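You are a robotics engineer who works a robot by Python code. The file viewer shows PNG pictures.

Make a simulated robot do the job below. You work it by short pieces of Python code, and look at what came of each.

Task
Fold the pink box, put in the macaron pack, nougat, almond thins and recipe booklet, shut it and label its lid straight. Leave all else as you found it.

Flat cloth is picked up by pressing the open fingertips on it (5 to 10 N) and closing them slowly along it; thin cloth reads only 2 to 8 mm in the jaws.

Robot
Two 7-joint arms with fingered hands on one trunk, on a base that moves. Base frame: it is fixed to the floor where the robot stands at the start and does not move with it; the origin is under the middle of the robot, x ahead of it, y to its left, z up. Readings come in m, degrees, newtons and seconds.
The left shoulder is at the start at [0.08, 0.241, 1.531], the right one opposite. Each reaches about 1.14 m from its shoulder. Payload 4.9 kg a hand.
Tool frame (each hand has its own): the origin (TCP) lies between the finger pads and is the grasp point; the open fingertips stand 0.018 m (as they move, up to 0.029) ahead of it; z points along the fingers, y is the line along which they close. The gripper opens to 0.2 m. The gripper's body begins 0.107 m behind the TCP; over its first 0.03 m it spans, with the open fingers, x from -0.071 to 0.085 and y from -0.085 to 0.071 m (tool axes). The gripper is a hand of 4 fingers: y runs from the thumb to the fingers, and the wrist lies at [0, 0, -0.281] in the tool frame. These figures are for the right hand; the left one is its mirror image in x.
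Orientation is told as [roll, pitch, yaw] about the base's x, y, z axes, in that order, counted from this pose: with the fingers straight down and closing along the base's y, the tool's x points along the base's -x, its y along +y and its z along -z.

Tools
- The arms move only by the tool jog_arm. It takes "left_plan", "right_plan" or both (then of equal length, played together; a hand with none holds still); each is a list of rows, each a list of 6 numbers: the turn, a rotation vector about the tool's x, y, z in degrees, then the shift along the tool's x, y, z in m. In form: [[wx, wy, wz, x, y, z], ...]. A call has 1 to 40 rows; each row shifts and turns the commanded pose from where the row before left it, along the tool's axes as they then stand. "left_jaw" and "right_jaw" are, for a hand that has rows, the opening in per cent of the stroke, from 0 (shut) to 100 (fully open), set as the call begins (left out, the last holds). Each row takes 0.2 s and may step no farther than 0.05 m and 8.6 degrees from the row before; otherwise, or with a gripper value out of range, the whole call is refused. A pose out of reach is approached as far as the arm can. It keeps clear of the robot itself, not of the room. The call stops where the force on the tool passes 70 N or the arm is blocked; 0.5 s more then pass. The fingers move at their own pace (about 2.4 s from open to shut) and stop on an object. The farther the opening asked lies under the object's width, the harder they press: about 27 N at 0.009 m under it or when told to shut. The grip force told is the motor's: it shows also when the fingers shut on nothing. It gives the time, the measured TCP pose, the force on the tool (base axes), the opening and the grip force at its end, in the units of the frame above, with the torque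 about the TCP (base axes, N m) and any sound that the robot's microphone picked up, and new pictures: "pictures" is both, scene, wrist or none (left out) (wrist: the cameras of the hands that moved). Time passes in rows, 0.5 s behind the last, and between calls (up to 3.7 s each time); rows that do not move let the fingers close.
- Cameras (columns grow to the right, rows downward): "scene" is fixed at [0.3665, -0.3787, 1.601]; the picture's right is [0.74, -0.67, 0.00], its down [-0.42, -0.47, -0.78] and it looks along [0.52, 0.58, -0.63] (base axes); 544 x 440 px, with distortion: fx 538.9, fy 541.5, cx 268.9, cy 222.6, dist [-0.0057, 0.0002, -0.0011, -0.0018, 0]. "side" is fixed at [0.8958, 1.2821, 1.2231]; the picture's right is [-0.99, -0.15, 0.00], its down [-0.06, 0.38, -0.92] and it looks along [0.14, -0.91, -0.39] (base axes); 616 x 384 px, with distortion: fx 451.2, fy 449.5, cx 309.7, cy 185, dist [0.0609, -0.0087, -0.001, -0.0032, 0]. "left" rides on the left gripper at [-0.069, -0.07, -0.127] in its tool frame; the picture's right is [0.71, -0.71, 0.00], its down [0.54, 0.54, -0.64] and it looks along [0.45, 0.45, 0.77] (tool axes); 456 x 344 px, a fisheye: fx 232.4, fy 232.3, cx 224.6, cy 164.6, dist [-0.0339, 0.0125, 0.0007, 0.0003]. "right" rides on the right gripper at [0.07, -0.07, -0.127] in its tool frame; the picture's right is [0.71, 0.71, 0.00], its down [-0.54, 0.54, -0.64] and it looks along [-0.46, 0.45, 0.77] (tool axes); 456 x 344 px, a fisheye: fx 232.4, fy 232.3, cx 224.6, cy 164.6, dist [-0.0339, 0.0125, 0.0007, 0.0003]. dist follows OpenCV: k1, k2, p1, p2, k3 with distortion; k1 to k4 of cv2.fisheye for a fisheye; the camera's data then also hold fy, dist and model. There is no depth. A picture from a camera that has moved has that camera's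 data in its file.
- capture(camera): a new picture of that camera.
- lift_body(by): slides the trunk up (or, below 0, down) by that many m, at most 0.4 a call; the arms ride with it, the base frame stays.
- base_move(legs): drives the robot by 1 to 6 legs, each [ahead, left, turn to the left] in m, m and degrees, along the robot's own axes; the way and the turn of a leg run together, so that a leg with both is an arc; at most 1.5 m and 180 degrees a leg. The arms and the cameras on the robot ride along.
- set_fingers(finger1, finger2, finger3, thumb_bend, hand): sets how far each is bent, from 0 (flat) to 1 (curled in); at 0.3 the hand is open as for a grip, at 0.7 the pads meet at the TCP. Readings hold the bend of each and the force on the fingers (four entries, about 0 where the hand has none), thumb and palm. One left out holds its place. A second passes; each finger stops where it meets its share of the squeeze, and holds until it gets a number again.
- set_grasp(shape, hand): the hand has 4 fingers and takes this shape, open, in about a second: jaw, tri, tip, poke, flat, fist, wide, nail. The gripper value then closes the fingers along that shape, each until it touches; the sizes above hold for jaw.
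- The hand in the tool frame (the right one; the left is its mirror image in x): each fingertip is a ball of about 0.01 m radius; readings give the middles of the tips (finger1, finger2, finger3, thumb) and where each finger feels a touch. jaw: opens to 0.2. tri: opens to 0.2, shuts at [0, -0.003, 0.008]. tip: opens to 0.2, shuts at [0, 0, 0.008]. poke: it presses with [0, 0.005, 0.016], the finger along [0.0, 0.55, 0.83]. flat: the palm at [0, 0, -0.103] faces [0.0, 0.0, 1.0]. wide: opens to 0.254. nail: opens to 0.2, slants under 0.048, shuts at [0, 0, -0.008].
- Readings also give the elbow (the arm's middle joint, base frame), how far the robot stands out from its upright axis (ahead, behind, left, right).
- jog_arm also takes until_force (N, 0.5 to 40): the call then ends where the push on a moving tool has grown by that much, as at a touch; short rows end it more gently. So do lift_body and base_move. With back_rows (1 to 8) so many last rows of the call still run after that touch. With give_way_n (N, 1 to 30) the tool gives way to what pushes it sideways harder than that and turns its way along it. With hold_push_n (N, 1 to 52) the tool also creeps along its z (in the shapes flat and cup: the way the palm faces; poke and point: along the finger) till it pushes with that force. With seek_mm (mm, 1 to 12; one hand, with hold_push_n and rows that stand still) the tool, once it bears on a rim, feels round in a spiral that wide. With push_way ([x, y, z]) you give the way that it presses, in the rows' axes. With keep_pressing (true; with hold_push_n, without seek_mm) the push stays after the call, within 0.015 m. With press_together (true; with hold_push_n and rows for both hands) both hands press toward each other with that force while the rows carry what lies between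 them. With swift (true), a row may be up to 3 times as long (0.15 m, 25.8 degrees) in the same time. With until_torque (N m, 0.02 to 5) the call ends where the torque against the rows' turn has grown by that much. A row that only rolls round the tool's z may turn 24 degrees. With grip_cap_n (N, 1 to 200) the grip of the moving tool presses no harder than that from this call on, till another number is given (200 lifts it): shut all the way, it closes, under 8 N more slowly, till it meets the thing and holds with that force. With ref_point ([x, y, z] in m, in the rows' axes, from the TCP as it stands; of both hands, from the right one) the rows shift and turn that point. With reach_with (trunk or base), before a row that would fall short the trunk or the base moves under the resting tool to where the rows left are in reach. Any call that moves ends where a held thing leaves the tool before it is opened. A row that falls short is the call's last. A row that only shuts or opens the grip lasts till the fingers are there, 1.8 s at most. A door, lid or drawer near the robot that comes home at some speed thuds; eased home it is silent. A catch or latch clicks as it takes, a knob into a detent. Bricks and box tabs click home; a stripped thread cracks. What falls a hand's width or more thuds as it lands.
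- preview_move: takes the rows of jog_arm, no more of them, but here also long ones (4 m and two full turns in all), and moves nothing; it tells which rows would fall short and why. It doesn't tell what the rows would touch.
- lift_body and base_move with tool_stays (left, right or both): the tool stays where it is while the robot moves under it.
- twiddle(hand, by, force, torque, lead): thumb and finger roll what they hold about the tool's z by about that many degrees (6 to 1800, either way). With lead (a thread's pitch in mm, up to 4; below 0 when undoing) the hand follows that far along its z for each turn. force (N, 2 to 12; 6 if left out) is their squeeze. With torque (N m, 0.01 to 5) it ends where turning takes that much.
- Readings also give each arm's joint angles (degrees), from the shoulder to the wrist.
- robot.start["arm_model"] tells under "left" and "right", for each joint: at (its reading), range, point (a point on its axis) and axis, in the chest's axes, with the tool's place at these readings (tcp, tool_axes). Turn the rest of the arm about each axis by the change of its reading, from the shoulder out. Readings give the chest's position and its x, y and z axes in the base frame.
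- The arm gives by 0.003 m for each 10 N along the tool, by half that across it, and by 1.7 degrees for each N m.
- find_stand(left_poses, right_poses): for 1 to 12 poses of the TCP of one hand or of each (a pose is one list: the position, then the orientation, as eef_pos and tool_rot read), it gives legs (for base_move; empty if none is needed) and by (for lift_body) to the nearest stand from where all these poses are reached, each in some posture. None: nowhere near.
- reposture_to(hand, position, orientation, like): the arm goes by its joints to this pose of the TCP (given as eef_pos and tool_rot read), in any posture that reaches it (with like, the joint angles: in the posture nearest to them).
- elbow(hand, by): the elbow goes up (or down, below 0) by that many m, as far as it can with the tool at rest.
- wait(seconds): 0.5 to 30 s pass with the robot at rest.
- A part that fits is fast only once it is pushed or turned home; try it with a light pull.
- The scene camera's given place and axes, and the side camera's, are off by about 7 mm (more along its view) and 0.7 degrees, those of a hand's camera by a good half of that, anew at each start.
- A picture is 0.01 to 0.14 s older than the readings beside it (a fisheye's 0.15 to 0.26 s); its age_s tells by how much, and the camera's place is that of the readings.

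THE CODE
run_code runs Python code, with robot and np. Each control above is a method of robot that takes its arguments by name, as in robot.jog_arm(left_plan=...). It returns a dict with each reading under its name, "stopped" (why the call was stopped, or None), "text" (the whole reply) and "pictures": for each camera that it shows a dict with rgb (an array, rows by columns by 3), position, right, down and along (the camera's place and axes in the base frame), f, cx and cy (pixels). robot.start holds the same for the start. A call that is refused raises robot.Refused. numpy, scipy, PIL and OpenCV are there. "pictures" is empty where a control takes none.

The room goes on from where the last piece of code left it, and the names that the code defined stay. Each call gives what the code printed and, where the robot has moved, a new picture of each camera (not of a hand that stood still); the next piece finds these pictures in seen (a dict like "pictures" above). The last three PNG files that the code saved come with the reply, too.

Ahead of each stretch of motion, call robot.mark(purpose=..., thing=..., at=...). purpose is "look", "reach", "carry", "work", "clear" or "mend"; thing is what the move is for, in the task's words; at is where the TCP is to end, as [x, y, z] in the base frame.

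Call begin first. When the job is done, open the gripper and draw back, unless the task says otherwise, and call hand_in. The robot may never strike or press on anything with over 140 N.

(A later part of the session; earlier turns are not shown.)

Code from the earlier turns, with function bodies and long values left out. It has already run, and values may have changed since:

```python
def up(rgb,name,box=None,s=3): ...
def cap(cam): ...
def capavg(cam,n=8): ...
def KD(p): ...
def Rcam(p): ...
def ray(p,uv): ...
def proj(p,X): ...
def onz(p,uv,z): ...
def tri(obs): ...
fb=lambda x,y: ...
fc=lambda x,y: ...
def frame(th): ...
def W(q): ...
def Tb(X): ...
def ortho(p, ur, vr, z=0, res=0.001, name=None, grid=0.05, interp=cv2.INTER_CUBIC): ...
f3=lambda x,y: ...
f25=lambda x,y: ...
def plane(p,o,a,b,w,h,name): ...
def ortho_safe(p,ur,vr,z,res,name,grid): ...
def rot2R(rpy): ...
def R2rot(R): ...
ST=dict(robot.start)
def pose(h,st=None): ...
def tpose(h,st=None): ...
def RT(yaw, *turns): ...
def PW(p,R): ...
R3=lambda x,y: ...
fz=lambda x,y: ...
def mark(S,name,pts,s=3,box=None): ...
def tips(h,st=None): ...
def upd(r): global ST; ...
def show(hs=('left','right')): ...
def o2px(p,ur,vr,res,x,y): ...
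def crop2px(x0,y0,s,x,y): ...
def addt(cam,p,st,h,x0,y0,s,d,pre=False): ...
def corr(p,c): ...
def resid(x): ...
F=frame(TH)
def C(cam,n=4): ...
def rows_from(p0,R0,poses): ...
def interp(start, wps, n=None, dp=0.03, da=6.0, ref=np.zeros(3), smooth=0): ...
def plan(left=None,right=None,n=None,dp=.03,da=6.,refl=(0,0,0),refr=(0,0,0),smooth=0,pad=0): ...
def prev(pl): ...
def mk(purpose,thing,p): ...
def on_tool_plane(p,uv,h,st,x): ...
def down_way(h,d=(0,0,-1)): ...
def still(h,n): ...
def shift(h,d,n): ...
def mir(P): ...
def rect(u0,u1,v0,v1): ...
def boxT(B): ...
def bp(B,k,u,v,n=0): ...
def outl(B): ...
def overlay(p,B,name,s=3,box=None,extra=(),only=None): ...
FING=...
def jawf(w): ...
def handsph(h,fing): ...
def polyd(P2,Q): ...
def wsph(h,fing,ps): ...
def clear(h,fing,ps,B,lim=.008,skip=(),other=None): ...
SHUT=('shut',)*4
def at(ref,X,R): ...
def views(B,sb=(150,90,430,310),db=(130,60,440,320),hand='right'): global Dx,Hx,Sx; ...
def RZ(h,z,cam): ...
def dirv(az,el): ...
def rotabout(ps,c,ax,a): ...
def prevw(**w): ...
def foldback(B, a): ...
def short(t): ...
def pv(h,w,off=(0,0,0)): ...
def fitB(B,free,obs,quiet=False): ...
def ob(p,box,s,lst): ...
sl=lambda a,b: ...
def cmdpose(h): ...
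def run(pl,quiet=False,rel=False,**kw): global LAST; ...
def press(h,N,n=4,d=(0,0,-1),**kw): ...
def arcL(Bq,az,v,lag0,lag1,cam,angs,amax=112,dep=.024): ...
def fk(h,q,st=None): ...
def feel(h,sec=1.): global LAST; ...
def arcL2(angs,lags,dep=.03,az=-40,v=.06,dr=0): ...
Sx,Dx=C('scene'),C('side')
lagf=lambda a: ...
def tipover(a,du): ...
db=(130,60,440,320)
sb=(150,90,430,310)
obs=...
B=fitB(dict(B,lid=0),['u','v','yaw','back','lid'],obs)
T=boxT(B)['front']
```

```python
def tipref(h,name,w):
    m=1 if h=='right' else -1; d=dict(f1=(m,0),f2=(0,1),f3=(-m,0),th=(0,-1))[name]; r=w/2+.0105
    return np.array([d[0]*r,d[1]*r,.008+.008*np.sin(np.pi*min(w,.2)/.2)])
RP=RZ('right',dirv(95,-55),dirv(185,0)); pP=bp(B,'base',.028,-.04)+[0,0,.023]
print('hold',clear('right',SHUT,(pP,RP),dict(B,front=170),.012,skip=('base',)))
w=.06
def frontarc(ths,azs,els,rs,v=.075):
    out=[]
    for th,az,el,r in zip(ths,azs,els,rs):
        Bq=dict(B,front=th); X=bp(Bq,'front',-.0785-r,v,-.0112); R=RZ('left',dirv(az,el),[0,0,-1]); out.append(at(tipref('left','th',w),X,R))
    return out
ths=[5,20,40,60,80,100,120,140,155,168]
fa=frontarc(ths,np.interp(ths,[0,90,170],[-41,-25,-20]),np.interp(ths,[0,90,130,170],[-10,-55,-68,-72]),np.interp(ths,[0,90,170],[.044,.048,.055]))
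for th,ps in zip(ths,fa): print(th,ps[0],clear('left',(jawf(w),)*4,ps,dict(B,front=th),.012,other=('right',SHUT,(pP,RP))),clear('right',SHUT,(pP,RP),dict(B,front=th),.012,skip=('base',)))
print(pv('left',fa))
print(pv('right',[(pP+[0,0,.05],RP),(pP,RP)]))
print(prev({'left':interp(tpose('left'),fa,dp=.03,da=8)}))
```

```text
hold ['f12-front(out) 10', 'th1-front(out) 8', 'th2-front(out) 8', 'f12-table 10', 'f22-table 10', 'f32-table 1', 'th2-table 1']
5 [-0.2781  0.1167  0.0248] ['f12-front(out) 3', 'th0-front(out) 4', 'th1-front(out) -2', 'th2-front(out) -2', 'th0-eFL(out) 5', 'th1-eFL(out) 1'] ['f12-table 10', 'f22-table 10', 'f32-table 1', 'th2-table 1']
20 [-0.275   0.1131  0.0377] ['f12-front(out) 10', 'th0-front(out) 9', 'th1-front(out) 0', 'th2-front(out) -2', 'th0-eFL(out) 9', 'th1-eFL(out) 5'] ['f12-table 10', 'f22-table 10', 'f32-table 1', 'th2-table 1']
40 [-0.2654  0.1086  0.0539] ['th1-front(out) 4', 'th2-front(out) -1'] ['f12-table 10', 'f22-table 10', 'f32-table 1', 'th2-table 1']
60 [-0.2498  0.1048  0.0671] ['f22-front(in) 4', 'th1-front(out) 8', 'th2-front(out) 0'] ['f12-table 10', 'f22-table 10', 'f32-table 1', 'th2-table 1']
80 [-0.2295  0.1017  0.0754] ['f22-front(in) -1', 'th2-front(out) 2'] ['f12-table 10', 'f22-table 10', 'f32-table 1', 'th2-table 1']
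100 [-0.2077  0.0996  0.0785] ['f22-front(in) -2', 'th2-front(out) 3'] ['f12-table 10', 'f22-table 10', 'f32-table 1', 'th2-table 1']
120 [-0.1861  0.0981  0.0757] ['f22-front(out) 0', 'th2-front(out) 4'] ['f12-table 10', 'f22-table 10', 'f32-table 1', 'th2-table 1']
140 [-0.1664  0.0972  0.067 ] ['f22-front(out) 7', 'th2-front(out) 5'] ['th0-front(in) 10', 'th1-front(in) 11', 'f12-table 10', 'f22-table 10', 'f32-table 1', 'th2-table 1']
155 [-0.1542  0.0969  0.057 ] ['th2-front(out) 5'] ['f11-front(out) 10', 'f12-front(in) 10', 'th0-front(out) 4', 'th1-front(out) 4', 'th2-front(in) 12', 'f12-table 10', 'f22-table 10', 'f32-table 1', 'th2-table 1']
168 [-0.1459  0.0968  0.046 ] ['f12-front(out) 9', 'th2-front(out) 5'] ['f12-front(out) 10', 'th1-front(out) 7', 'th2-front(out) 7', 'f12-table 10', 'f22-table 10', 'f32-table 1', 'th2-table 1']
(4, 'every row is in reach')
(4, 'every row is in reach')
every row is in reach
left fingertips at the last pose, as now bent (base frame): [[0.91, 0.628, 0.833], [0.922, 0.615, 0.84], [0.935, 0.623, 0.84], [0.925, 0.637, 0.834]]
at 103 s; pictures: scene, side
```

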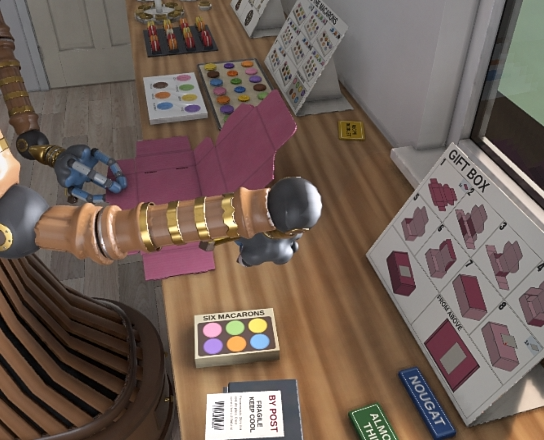

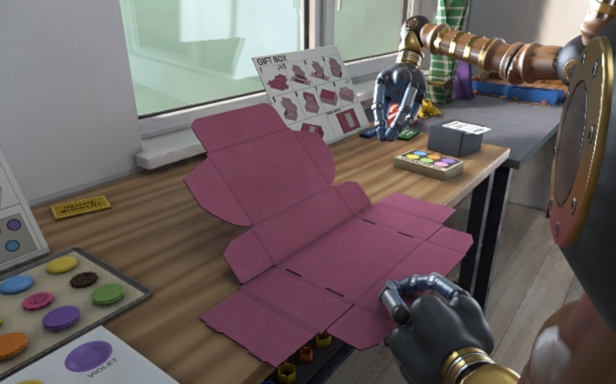

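```python
def jawf(w):
    r=w/2+.0105; t=(r-.011)/.1; a,b=np.array(FING['shut']),np.array(FING['open']); c=a+(b-a)*t
    c[:,1]+=np.array([0,.003,.006,.0085])*np.sin(np.pi*np.clip(t,0,1)); return c
w=.08
fa=frontarc(ths,np.interp(ths,[0,80,170],[-41,-15,-12]),np.interp(ths,[0,80,130,170],[-10,-52,-68,-74]),np.interp(ths,[0,90,170],[.046,.052,.058]),v=.08)
pP=bp(B,'base',.030,-.04)+[0,0,.023]
for th,ps in zip(ths,fa): print(th,ps[0],clear('left',(jawf(w),)*4,ps,dict(B,front=th),.012,other=('right',SHUT,(pP,RP))))
print(prev({'left':interp(tpose('left'),fa,dp=.03,da=8)}))
for ps in interp(tpose('right'),[(pP+[0,-.03,.04],RP),(pP+[0,0,.006],RP)],dp=.04): print(ps[0],clear('right',SHUT,ps,B,.012))
```

```text
5 [-0.284   0.1156  0.0321] ['f12-front(out) 7', 'th0-front(out) 5', 'th1-front(out) -2', 'th2-front(out) -2', 'th0-eFL(out) 6', 'th1-eFL(out) -1', 'th2-eFL(out) 12']
20 [-0.2788  0.1103  0.0456] ['th0-front(out) 11', 'th1-front(out) -0', 'th2-front(out) -1', 'th1-eFL(out) 5']
40 [-0.2653  0.1046  0.0624] ['th1-front(out) 3', 'th2-front(out) -1']
60 [-0.2451  0.1006  0.0758] ['th1-front(out) 8', 'th2-front(out) -1']
80 [-0.2198  0.0987  0.0839] ['th2-front(out) -1']
100 [-0.1977  0.0975  0.0869] ['th2-front(out) -1']
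120 [-0.1746  0.0964  0.0829] ['th2-front(out) -1']
140 [-0.1538  0.0957  0.0725] ['f12-front(out) 8', 'th2-front(out) -1', 'f22-hand 11']
155 [-0.1411  0.0954  0.0612] ['f12-front(out) 5', 'th2-front(out) -1', 'f22-hand 9']
168 [-0.1325  0.0952  0.049 ] ['f12-base(in) 10', 'th2-base(in) 10', 'f12-front(out) 1', 'th2-front(out) -1', 'f22-hand 4']
every row is in reach
left fingertips at the last pose, as now bent (base frame): [[0.921, 0.618, 0.837], [0.934, 0.607, 0.843], [0.947, 0.617, 0.842], [0.934, 0.629, 0.837]]
[-0.0158 -0.2614  0.1137] []
[-0.0285 -0.2253  0.1065] []
[-0.0412 -0.1892  0.0992] []
[-0.0539 -0.1532  0.0919] []
[-0.0666 -0.1171  0.0846] []
[-0.0793 -0.081   0.0774] []
[-0.0919 -0.0449  0.0701] []
[-0.1025 -0.0105  0.0592] []
[-0.1025  0.0153  0.03  ] ['f32-base(in) 5', 'th2-base(in) 5', 'f32-table 7', 'th2-table 7']
at 103 s; pictures: scene, side
```

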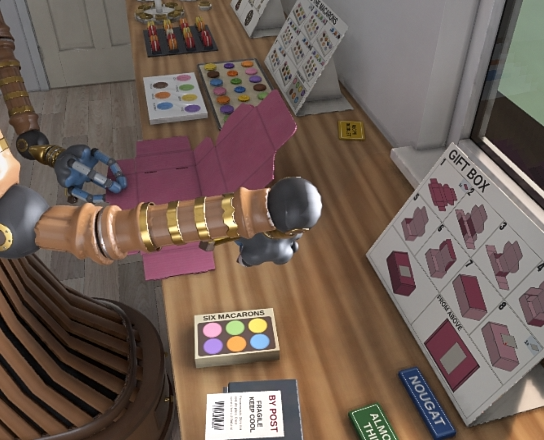

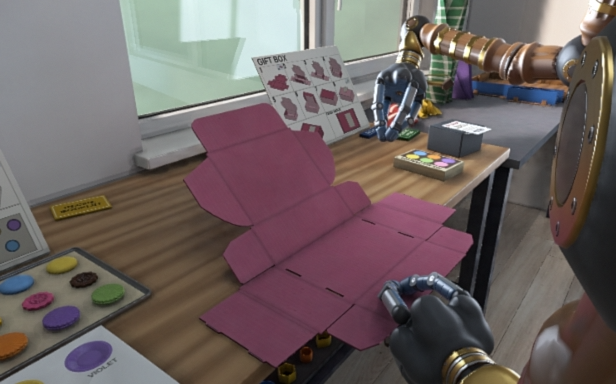

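```python
pP=bp(B,'base',.028,-.048)+[0,0,.023]
mk('reach','pink box (hold its floor down)',pP)
run(plan(right=[(pP+[0,-.03,.04],RP),(pP+[0,0,.002],RP)],dp=.035,smooth=1))
press('right',30,n=6)
print(Tb(tips('right')).round(4))
```

```text
t 107.0 right p [-0.1017  0.0079  0.0262] err [3.  0.6 0.2] 0.4 F [ 0.1 -0.5  0.7] w 0.0 ff [0.0, 0.1, 0.1, 0.0, 0.0, 0.1] q [86.7, 28.4, -128.9, 104.2, 50.7, -64.9, -13.2]
t 108.7 right p [-0.1016  0.0068  0.0233] err [ 0.  -1.1 -2.9] 0.6 F [-1.6 -4.8 30. ] w 0.0 ff [0.1, 0.0, 0.0, 0.0, 0.0, 0.0] q [86.8, 28.7, -129.1, 103.8, 51.3, -63.9, -13.7]
[[-0.1102  0.0186  0.0214]
 [-0.0968  0.0178  0.0201]
 [-0.0921  0.0079  0.0133]
 [-0.1055  0.0072  0.0145]]
at 109 s; pictures: scene, right, side
```

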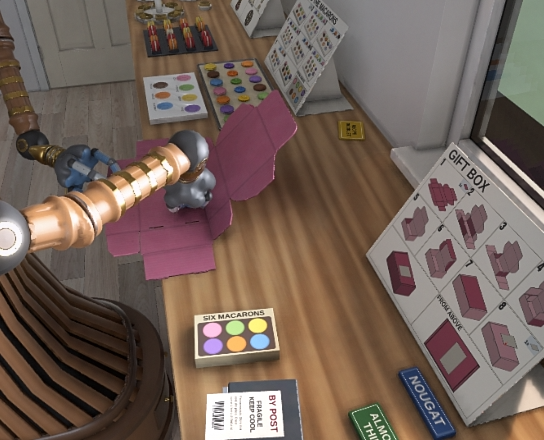

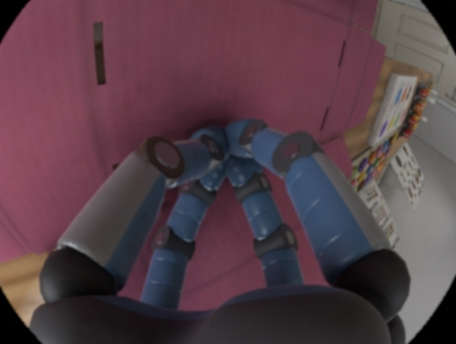

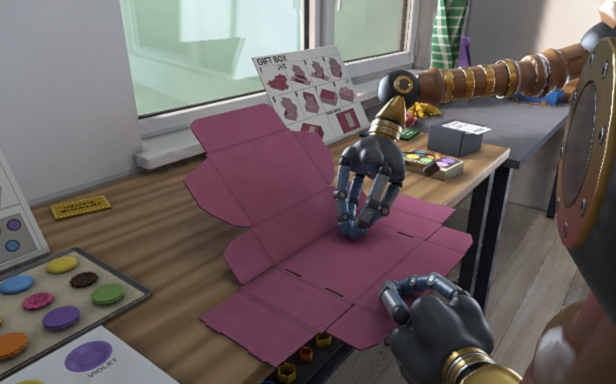

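```python
def frontarc(ths,v=None):
    out=[]
    for th in ths:
        az=np.interp(th,[0,80,170],[-41,-15,-12]); el=np.interp(th,[0,80,130,170],[-10,-52,-68,-74]); r=np.interp(th,[0,90,170],[.046,.052,.058]); vv=np.interp(th,[0,90],[.066,.08])
        X=bp(dict(B,front=th),'front',-.0785-r,vv,-.0112); out.append(at(tipref('left','th',.08),X,RZ('left',dirv(az,el),[0,0,-1])))
    return out
fa=frontarc([3,10,20,30,40,50,60,70,80,90,100,110])
first=interp(tpose('left'),fa[:1],n=4)
pl={'left':first+fa[1:]+[fa[-1]]*3}
mk('work','pink box (fold the front wall)',fa[-1][0])
run(pl,left_jaw=40,grip_cap_n=200)
print(ST['left_fingertips'],ST['left_mean force'],F@np.array(ST['left_mean force']),ST.get('left_touch'))
def inpan(h,B,k):
    T=boxT(B)[k]; return ((Tb(tips(h))-T[:3,3])@T[:3,:3]).round(4)
print(inpan('left',dict(B,front=110),'front'))
views(dict(B,front=110),sb=(60,90,340,310),hand='left')
```

```text
t 114.3 left p [-0.1863  0.0957  0.0874] err [-0.2 -1.2  1.6] 0.6 F [-3.6 -1.2  0.9] w 0.0813 ff [0.0, 0.1, 0.0, 0.1, 3.2, 0.1] q [-0.9, -42.7, -17.1, 131.4, -11.0, -62.3, -45.4]
[[-0.0508, -0.0001, 0.0079], [0.0016, 0.0499, 0.0074], [0.0503, -0.0005, 0.0081], [-0.0002, -0.048, 0.0065]] [-3.56, 1.12, -0.29] [-3.6592 -0.7336 -0.29  ] [None, None, None, [0.0057, -0.0516, 0.0181]]
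[[-0.1333  0.0098 -0.0331]
 [-0.1869 -0.0025  0.014 ]
 [-0.1905  0.066   0.0285]
 [-0.1406  0.0775 -0.0182]]
at 114 s; pictures: scene, left, side, a.png, b.png, c.png
```

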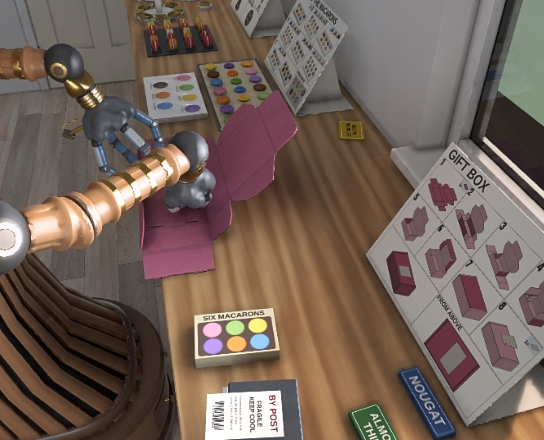

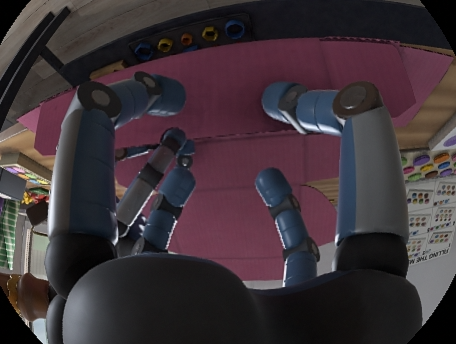

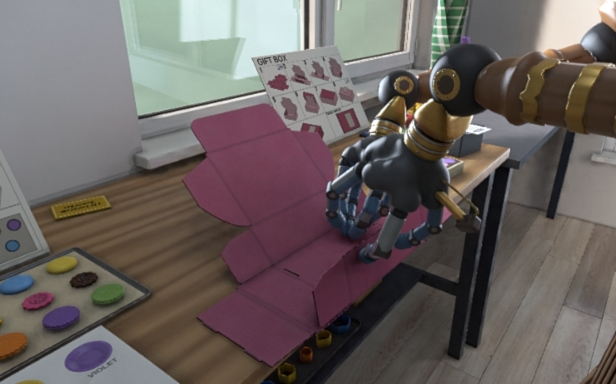

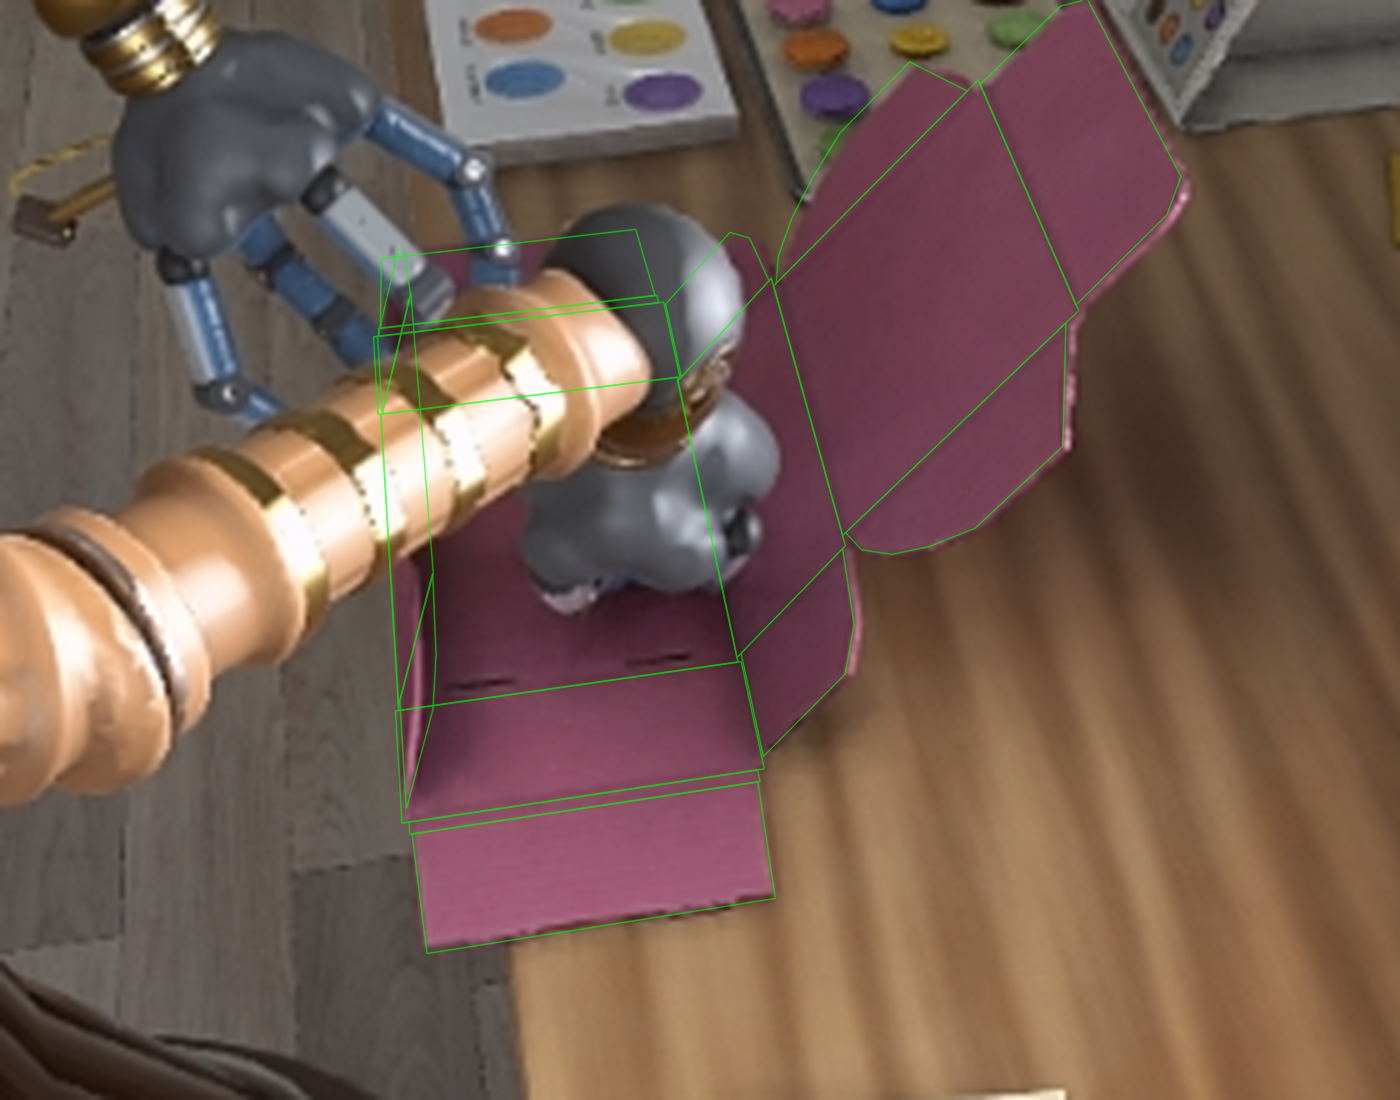

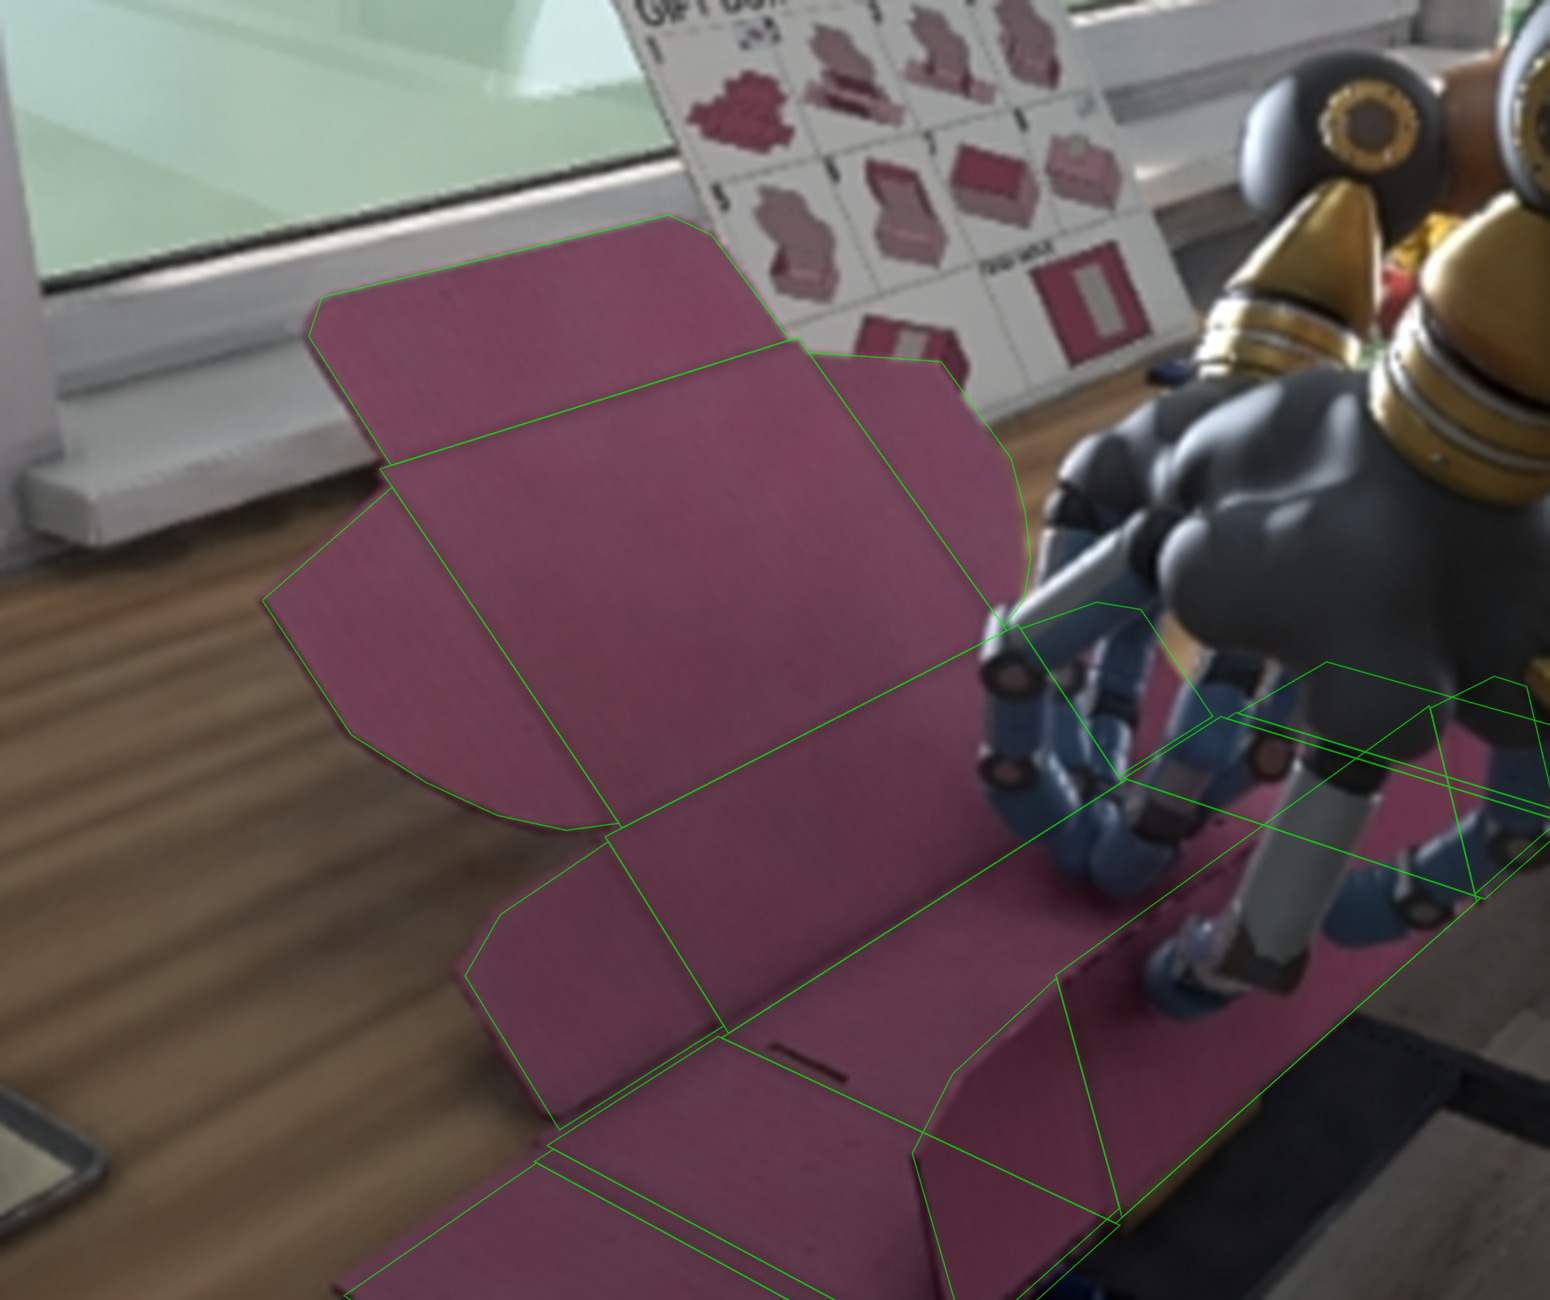

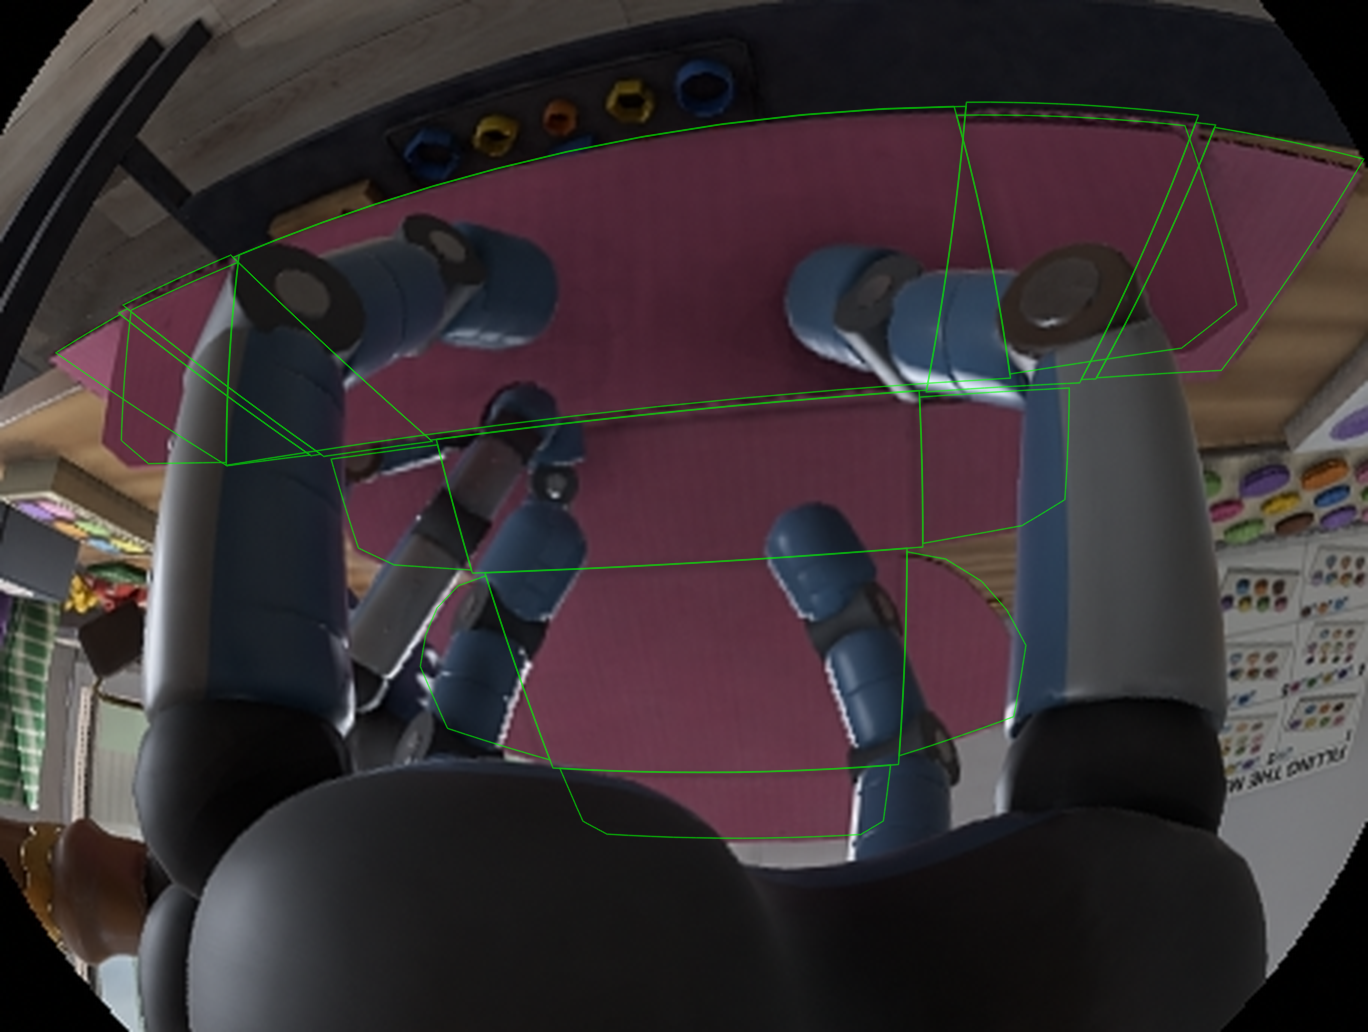

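```python
def jawf(w):
    r=w/2+.0105; t=(r-.011)/.1; a,b=np.array(FING['shut']),np.array(FING['open']); return a+(b-a)*t
def tipref(h,name,w):
    m=1 if h=='right' else -1; d=dict(f1=(m,0),f2=(0,1),f3=(-m,0),th=(0,-1))[name]; r=w/2+.01
    return np.array([d[0]*r,d[1]*r,.0075])
B=dict(B,v=.0575,yaw=-2.)
def frontarc(ths,n=-.0135):
    out=[]
    for th in ths:
        az=np.interp(th,[0,80,170],[-41,-15,-12]); el=np.interp(th,[0,80,130,170],[-10,-52,-68,-74]); r=np.interp(th,[0,110,170],[.055,.061,.060])
        X=bp(dict(B,front=th),'front',-.0785-r,.08,n); out.append(at(tipref('left','th',.078),X,RZ('left',dirv(az,el),[0,0,-1])))
    return out
ths=[115,124,133,142,150,158,164,168]; fa=frontarc(ths)
for th,ps in zip(ths,fa): print(th,ps[0],clear('left',(jawf(.08),)*4,ps,dict(B,front=th),.008,other=('right',SHUT,tpose('right'))))
mk('work','pink box (fold the front wall)',fa[-1][0])
run({'left':fa+[fa[-1]]*3})
print(F@np.array(ST['left_mean force']),ST.get('left_touch'))
print(inpan('left',dict(B,front=168),'front'))
views(dict(B,front=168),sb=(60,90,340,310),hand='left')
```

```text
115 [-0.1754  0.0995  0.0842] ['th2-front(out) 1']
124 [-0.1649  0.099   0.0798] ['th2-front(out) 1']
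133 [-0.1552  0.0986  0.0742] ['th2-front(out) 1']
142 [-0.1466  0.0984  0.0679] ['th2-front(out) 1']
150 [-0.1399  0.0981  0.0612] ['f12-front(out) 8', 'th2-front(out) 1']
158 [-0.1341  0.098   0.0538] ['f12-front(out) 6', 'th2-front(out) 1']
164 [-0.1304  0.0979  0.0478] ['f12-front(out) 4', 'th2-front(out) 1']
168 [-0.1283  0.0978  0.0436] ['f12-front(out) 3', 'th2-front(out) 1']
t 117.0 left p [-0.1383  0.1005  0.0596] err [-10.1   2.7  16. ] 4.2 F [-25.2  -2.9  39.9] w 0.0807 ff [0.1, 0.0, 0.0, 0.1, 47.2, 0.0] q [3.2, -26.4, -22.1, 122.6, -13.6, -84.4, -40.1]
[-25.3777  -1.6841  38.9   ] [None, None, None, [0.0061, -0.0516, 0.019]]
[[-0.119   0.0126 -0.0328]
 [-0.1908  0.0037 -0.036 ]
 [-0.1999  0.0732 -0.0365]
 [-0.1298  0.0831 -0.0345]]
at 117 s; pictures: scene, left, side, a.png, b.png, c.png
```

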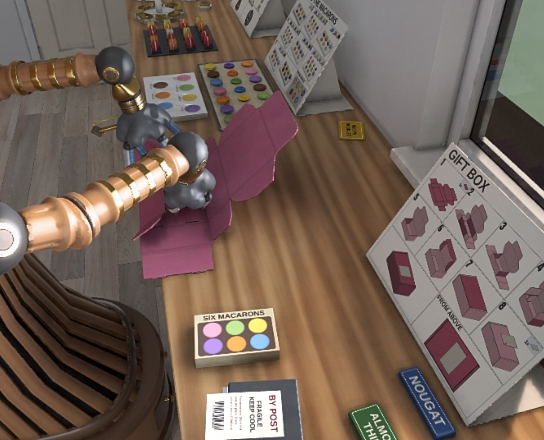

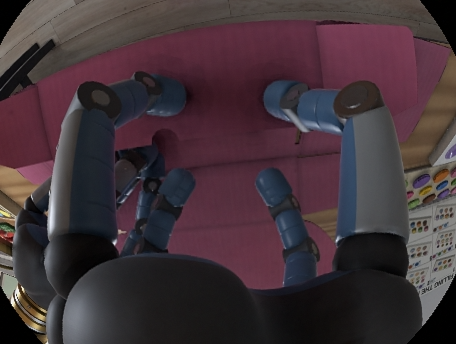

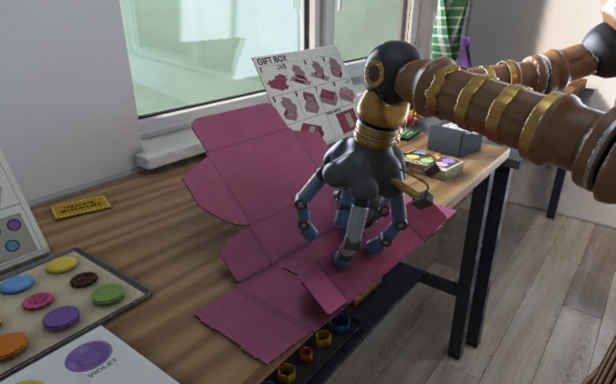

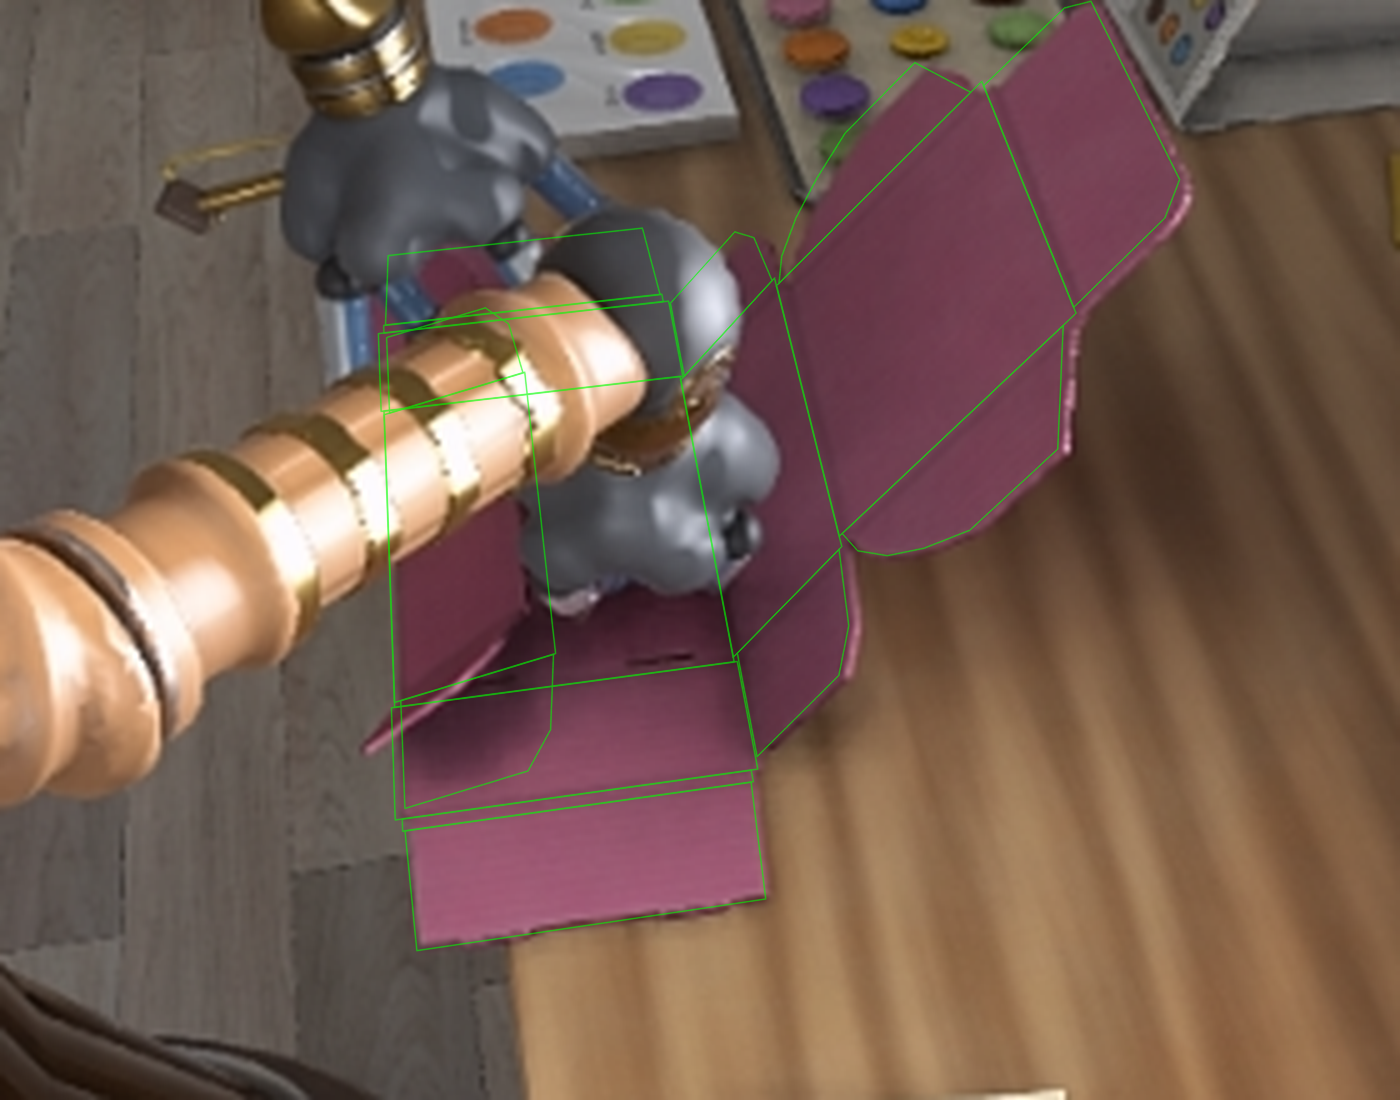

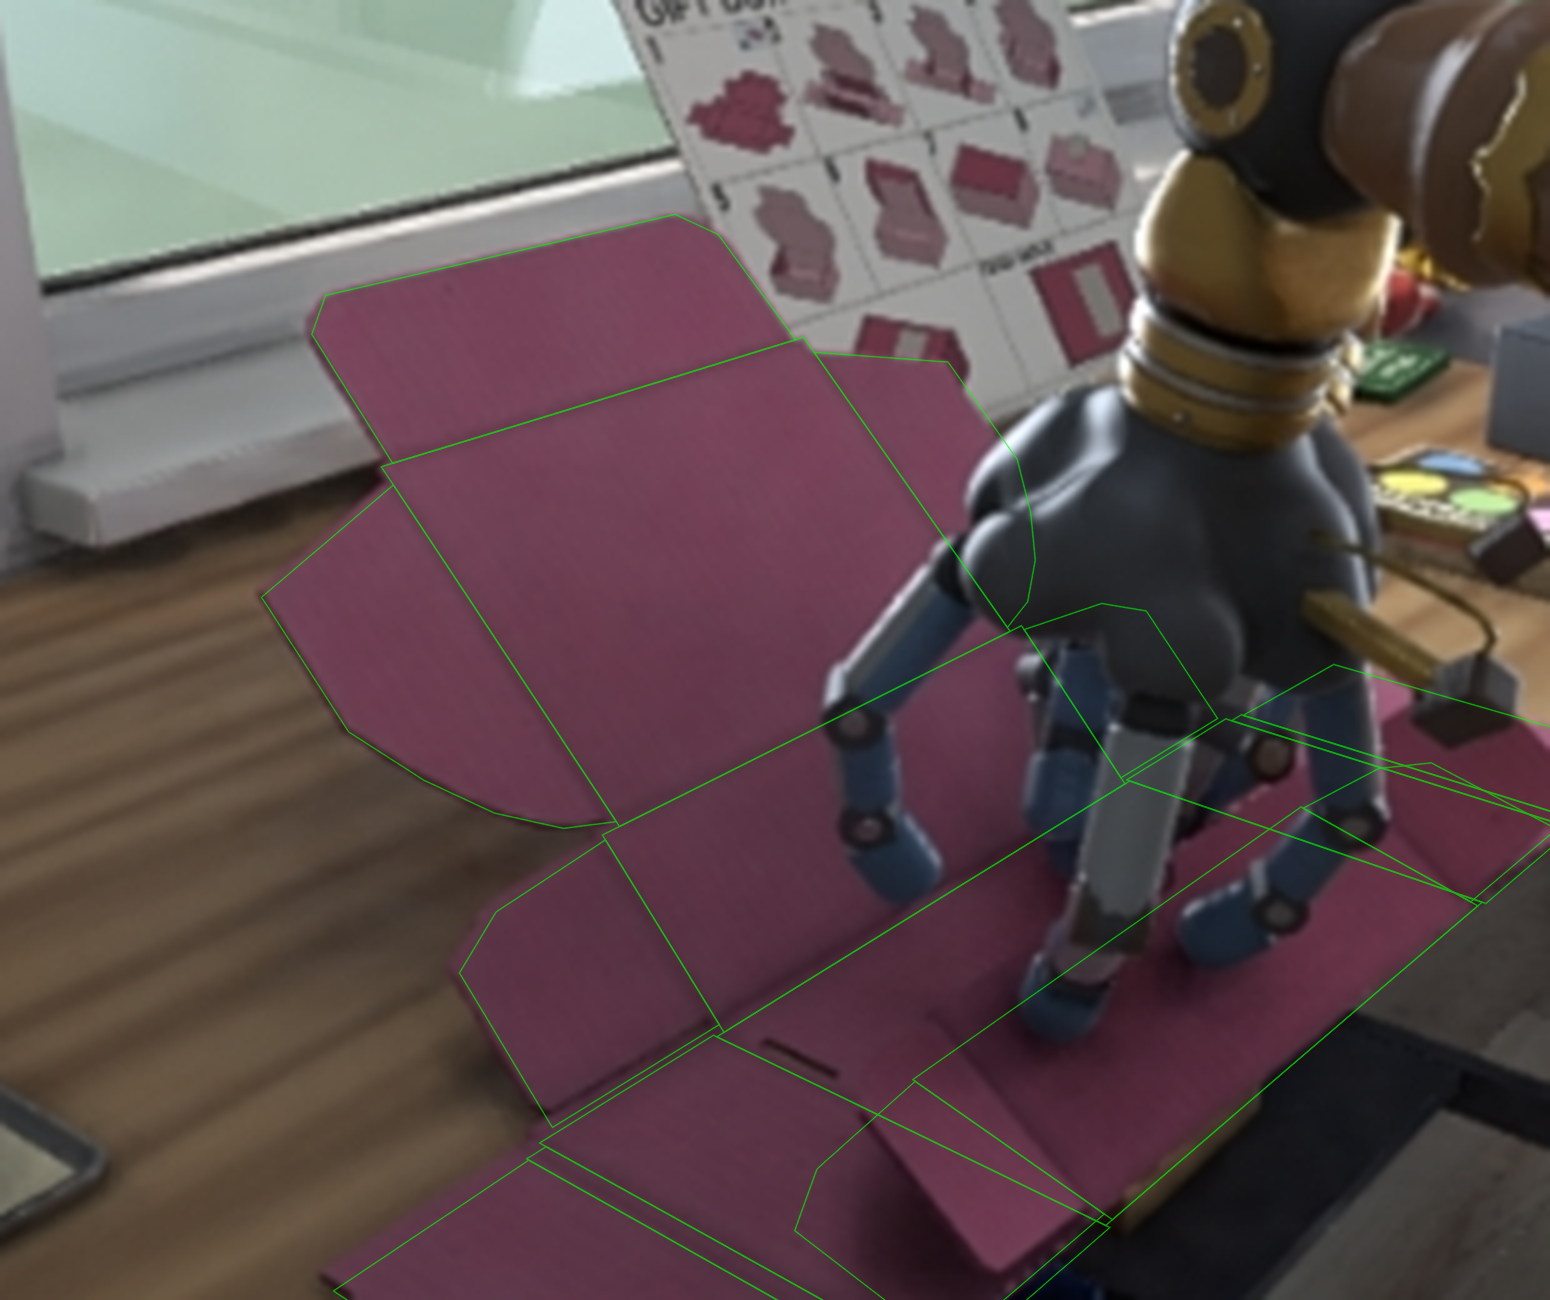

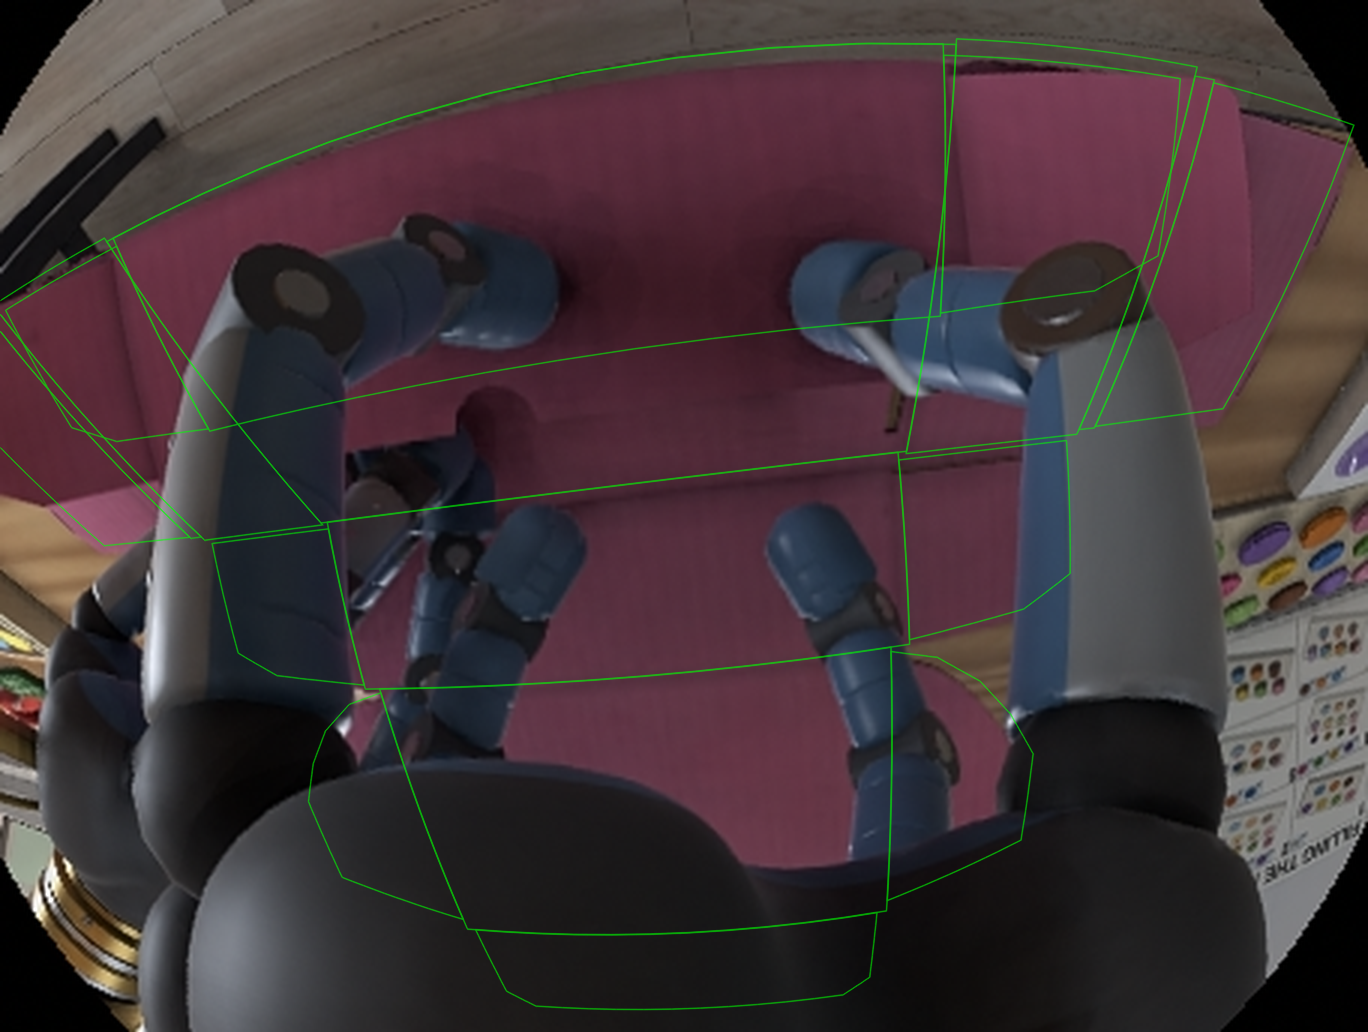

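```python
B=dict(B,v=.059,yaw=-1.2,u=-.131)
fa=frontarc([150,138,126,116,108])
mk('work','pink box (let the front wall spring back)',fa[-1][0])
run({'left':fa+[fa[-1]]*4})
print(F@np.array(ST['left_mean force']),ST.get('left_touch'))
print(inpan('left',dict(B,front=108),'front'))
views(dict(B,front=108),sb=(60,90,340,310),hand='left')
```

```text
t 119.0 left p [-0.1816  0.1031  0.0822] err [ 2.8  2.6 -4.3] 4.0 F [-1.6  0.3  1.3] w 0.0817 ff [0.0, 0.1, 0.0, 0.1, 2.2, 0.0] q [-1.4, -44.2, -12.9, 130.4, -3.4, -55.7, -51.4]
[-1.6464  0.2132  1.18  ] [None, None, None, [0.006, -0.0539, 0.0184]]
[[-0.1302  0.0143 -0.0254]
 [-0.1852  0.0015  0.0199]
 [-0.1869  0.0692  0.0378]
 [-0.133   0.0831 -0.0067]]
at 119 s; pictures: scene, left, side, a.png, b.png, c.png
```

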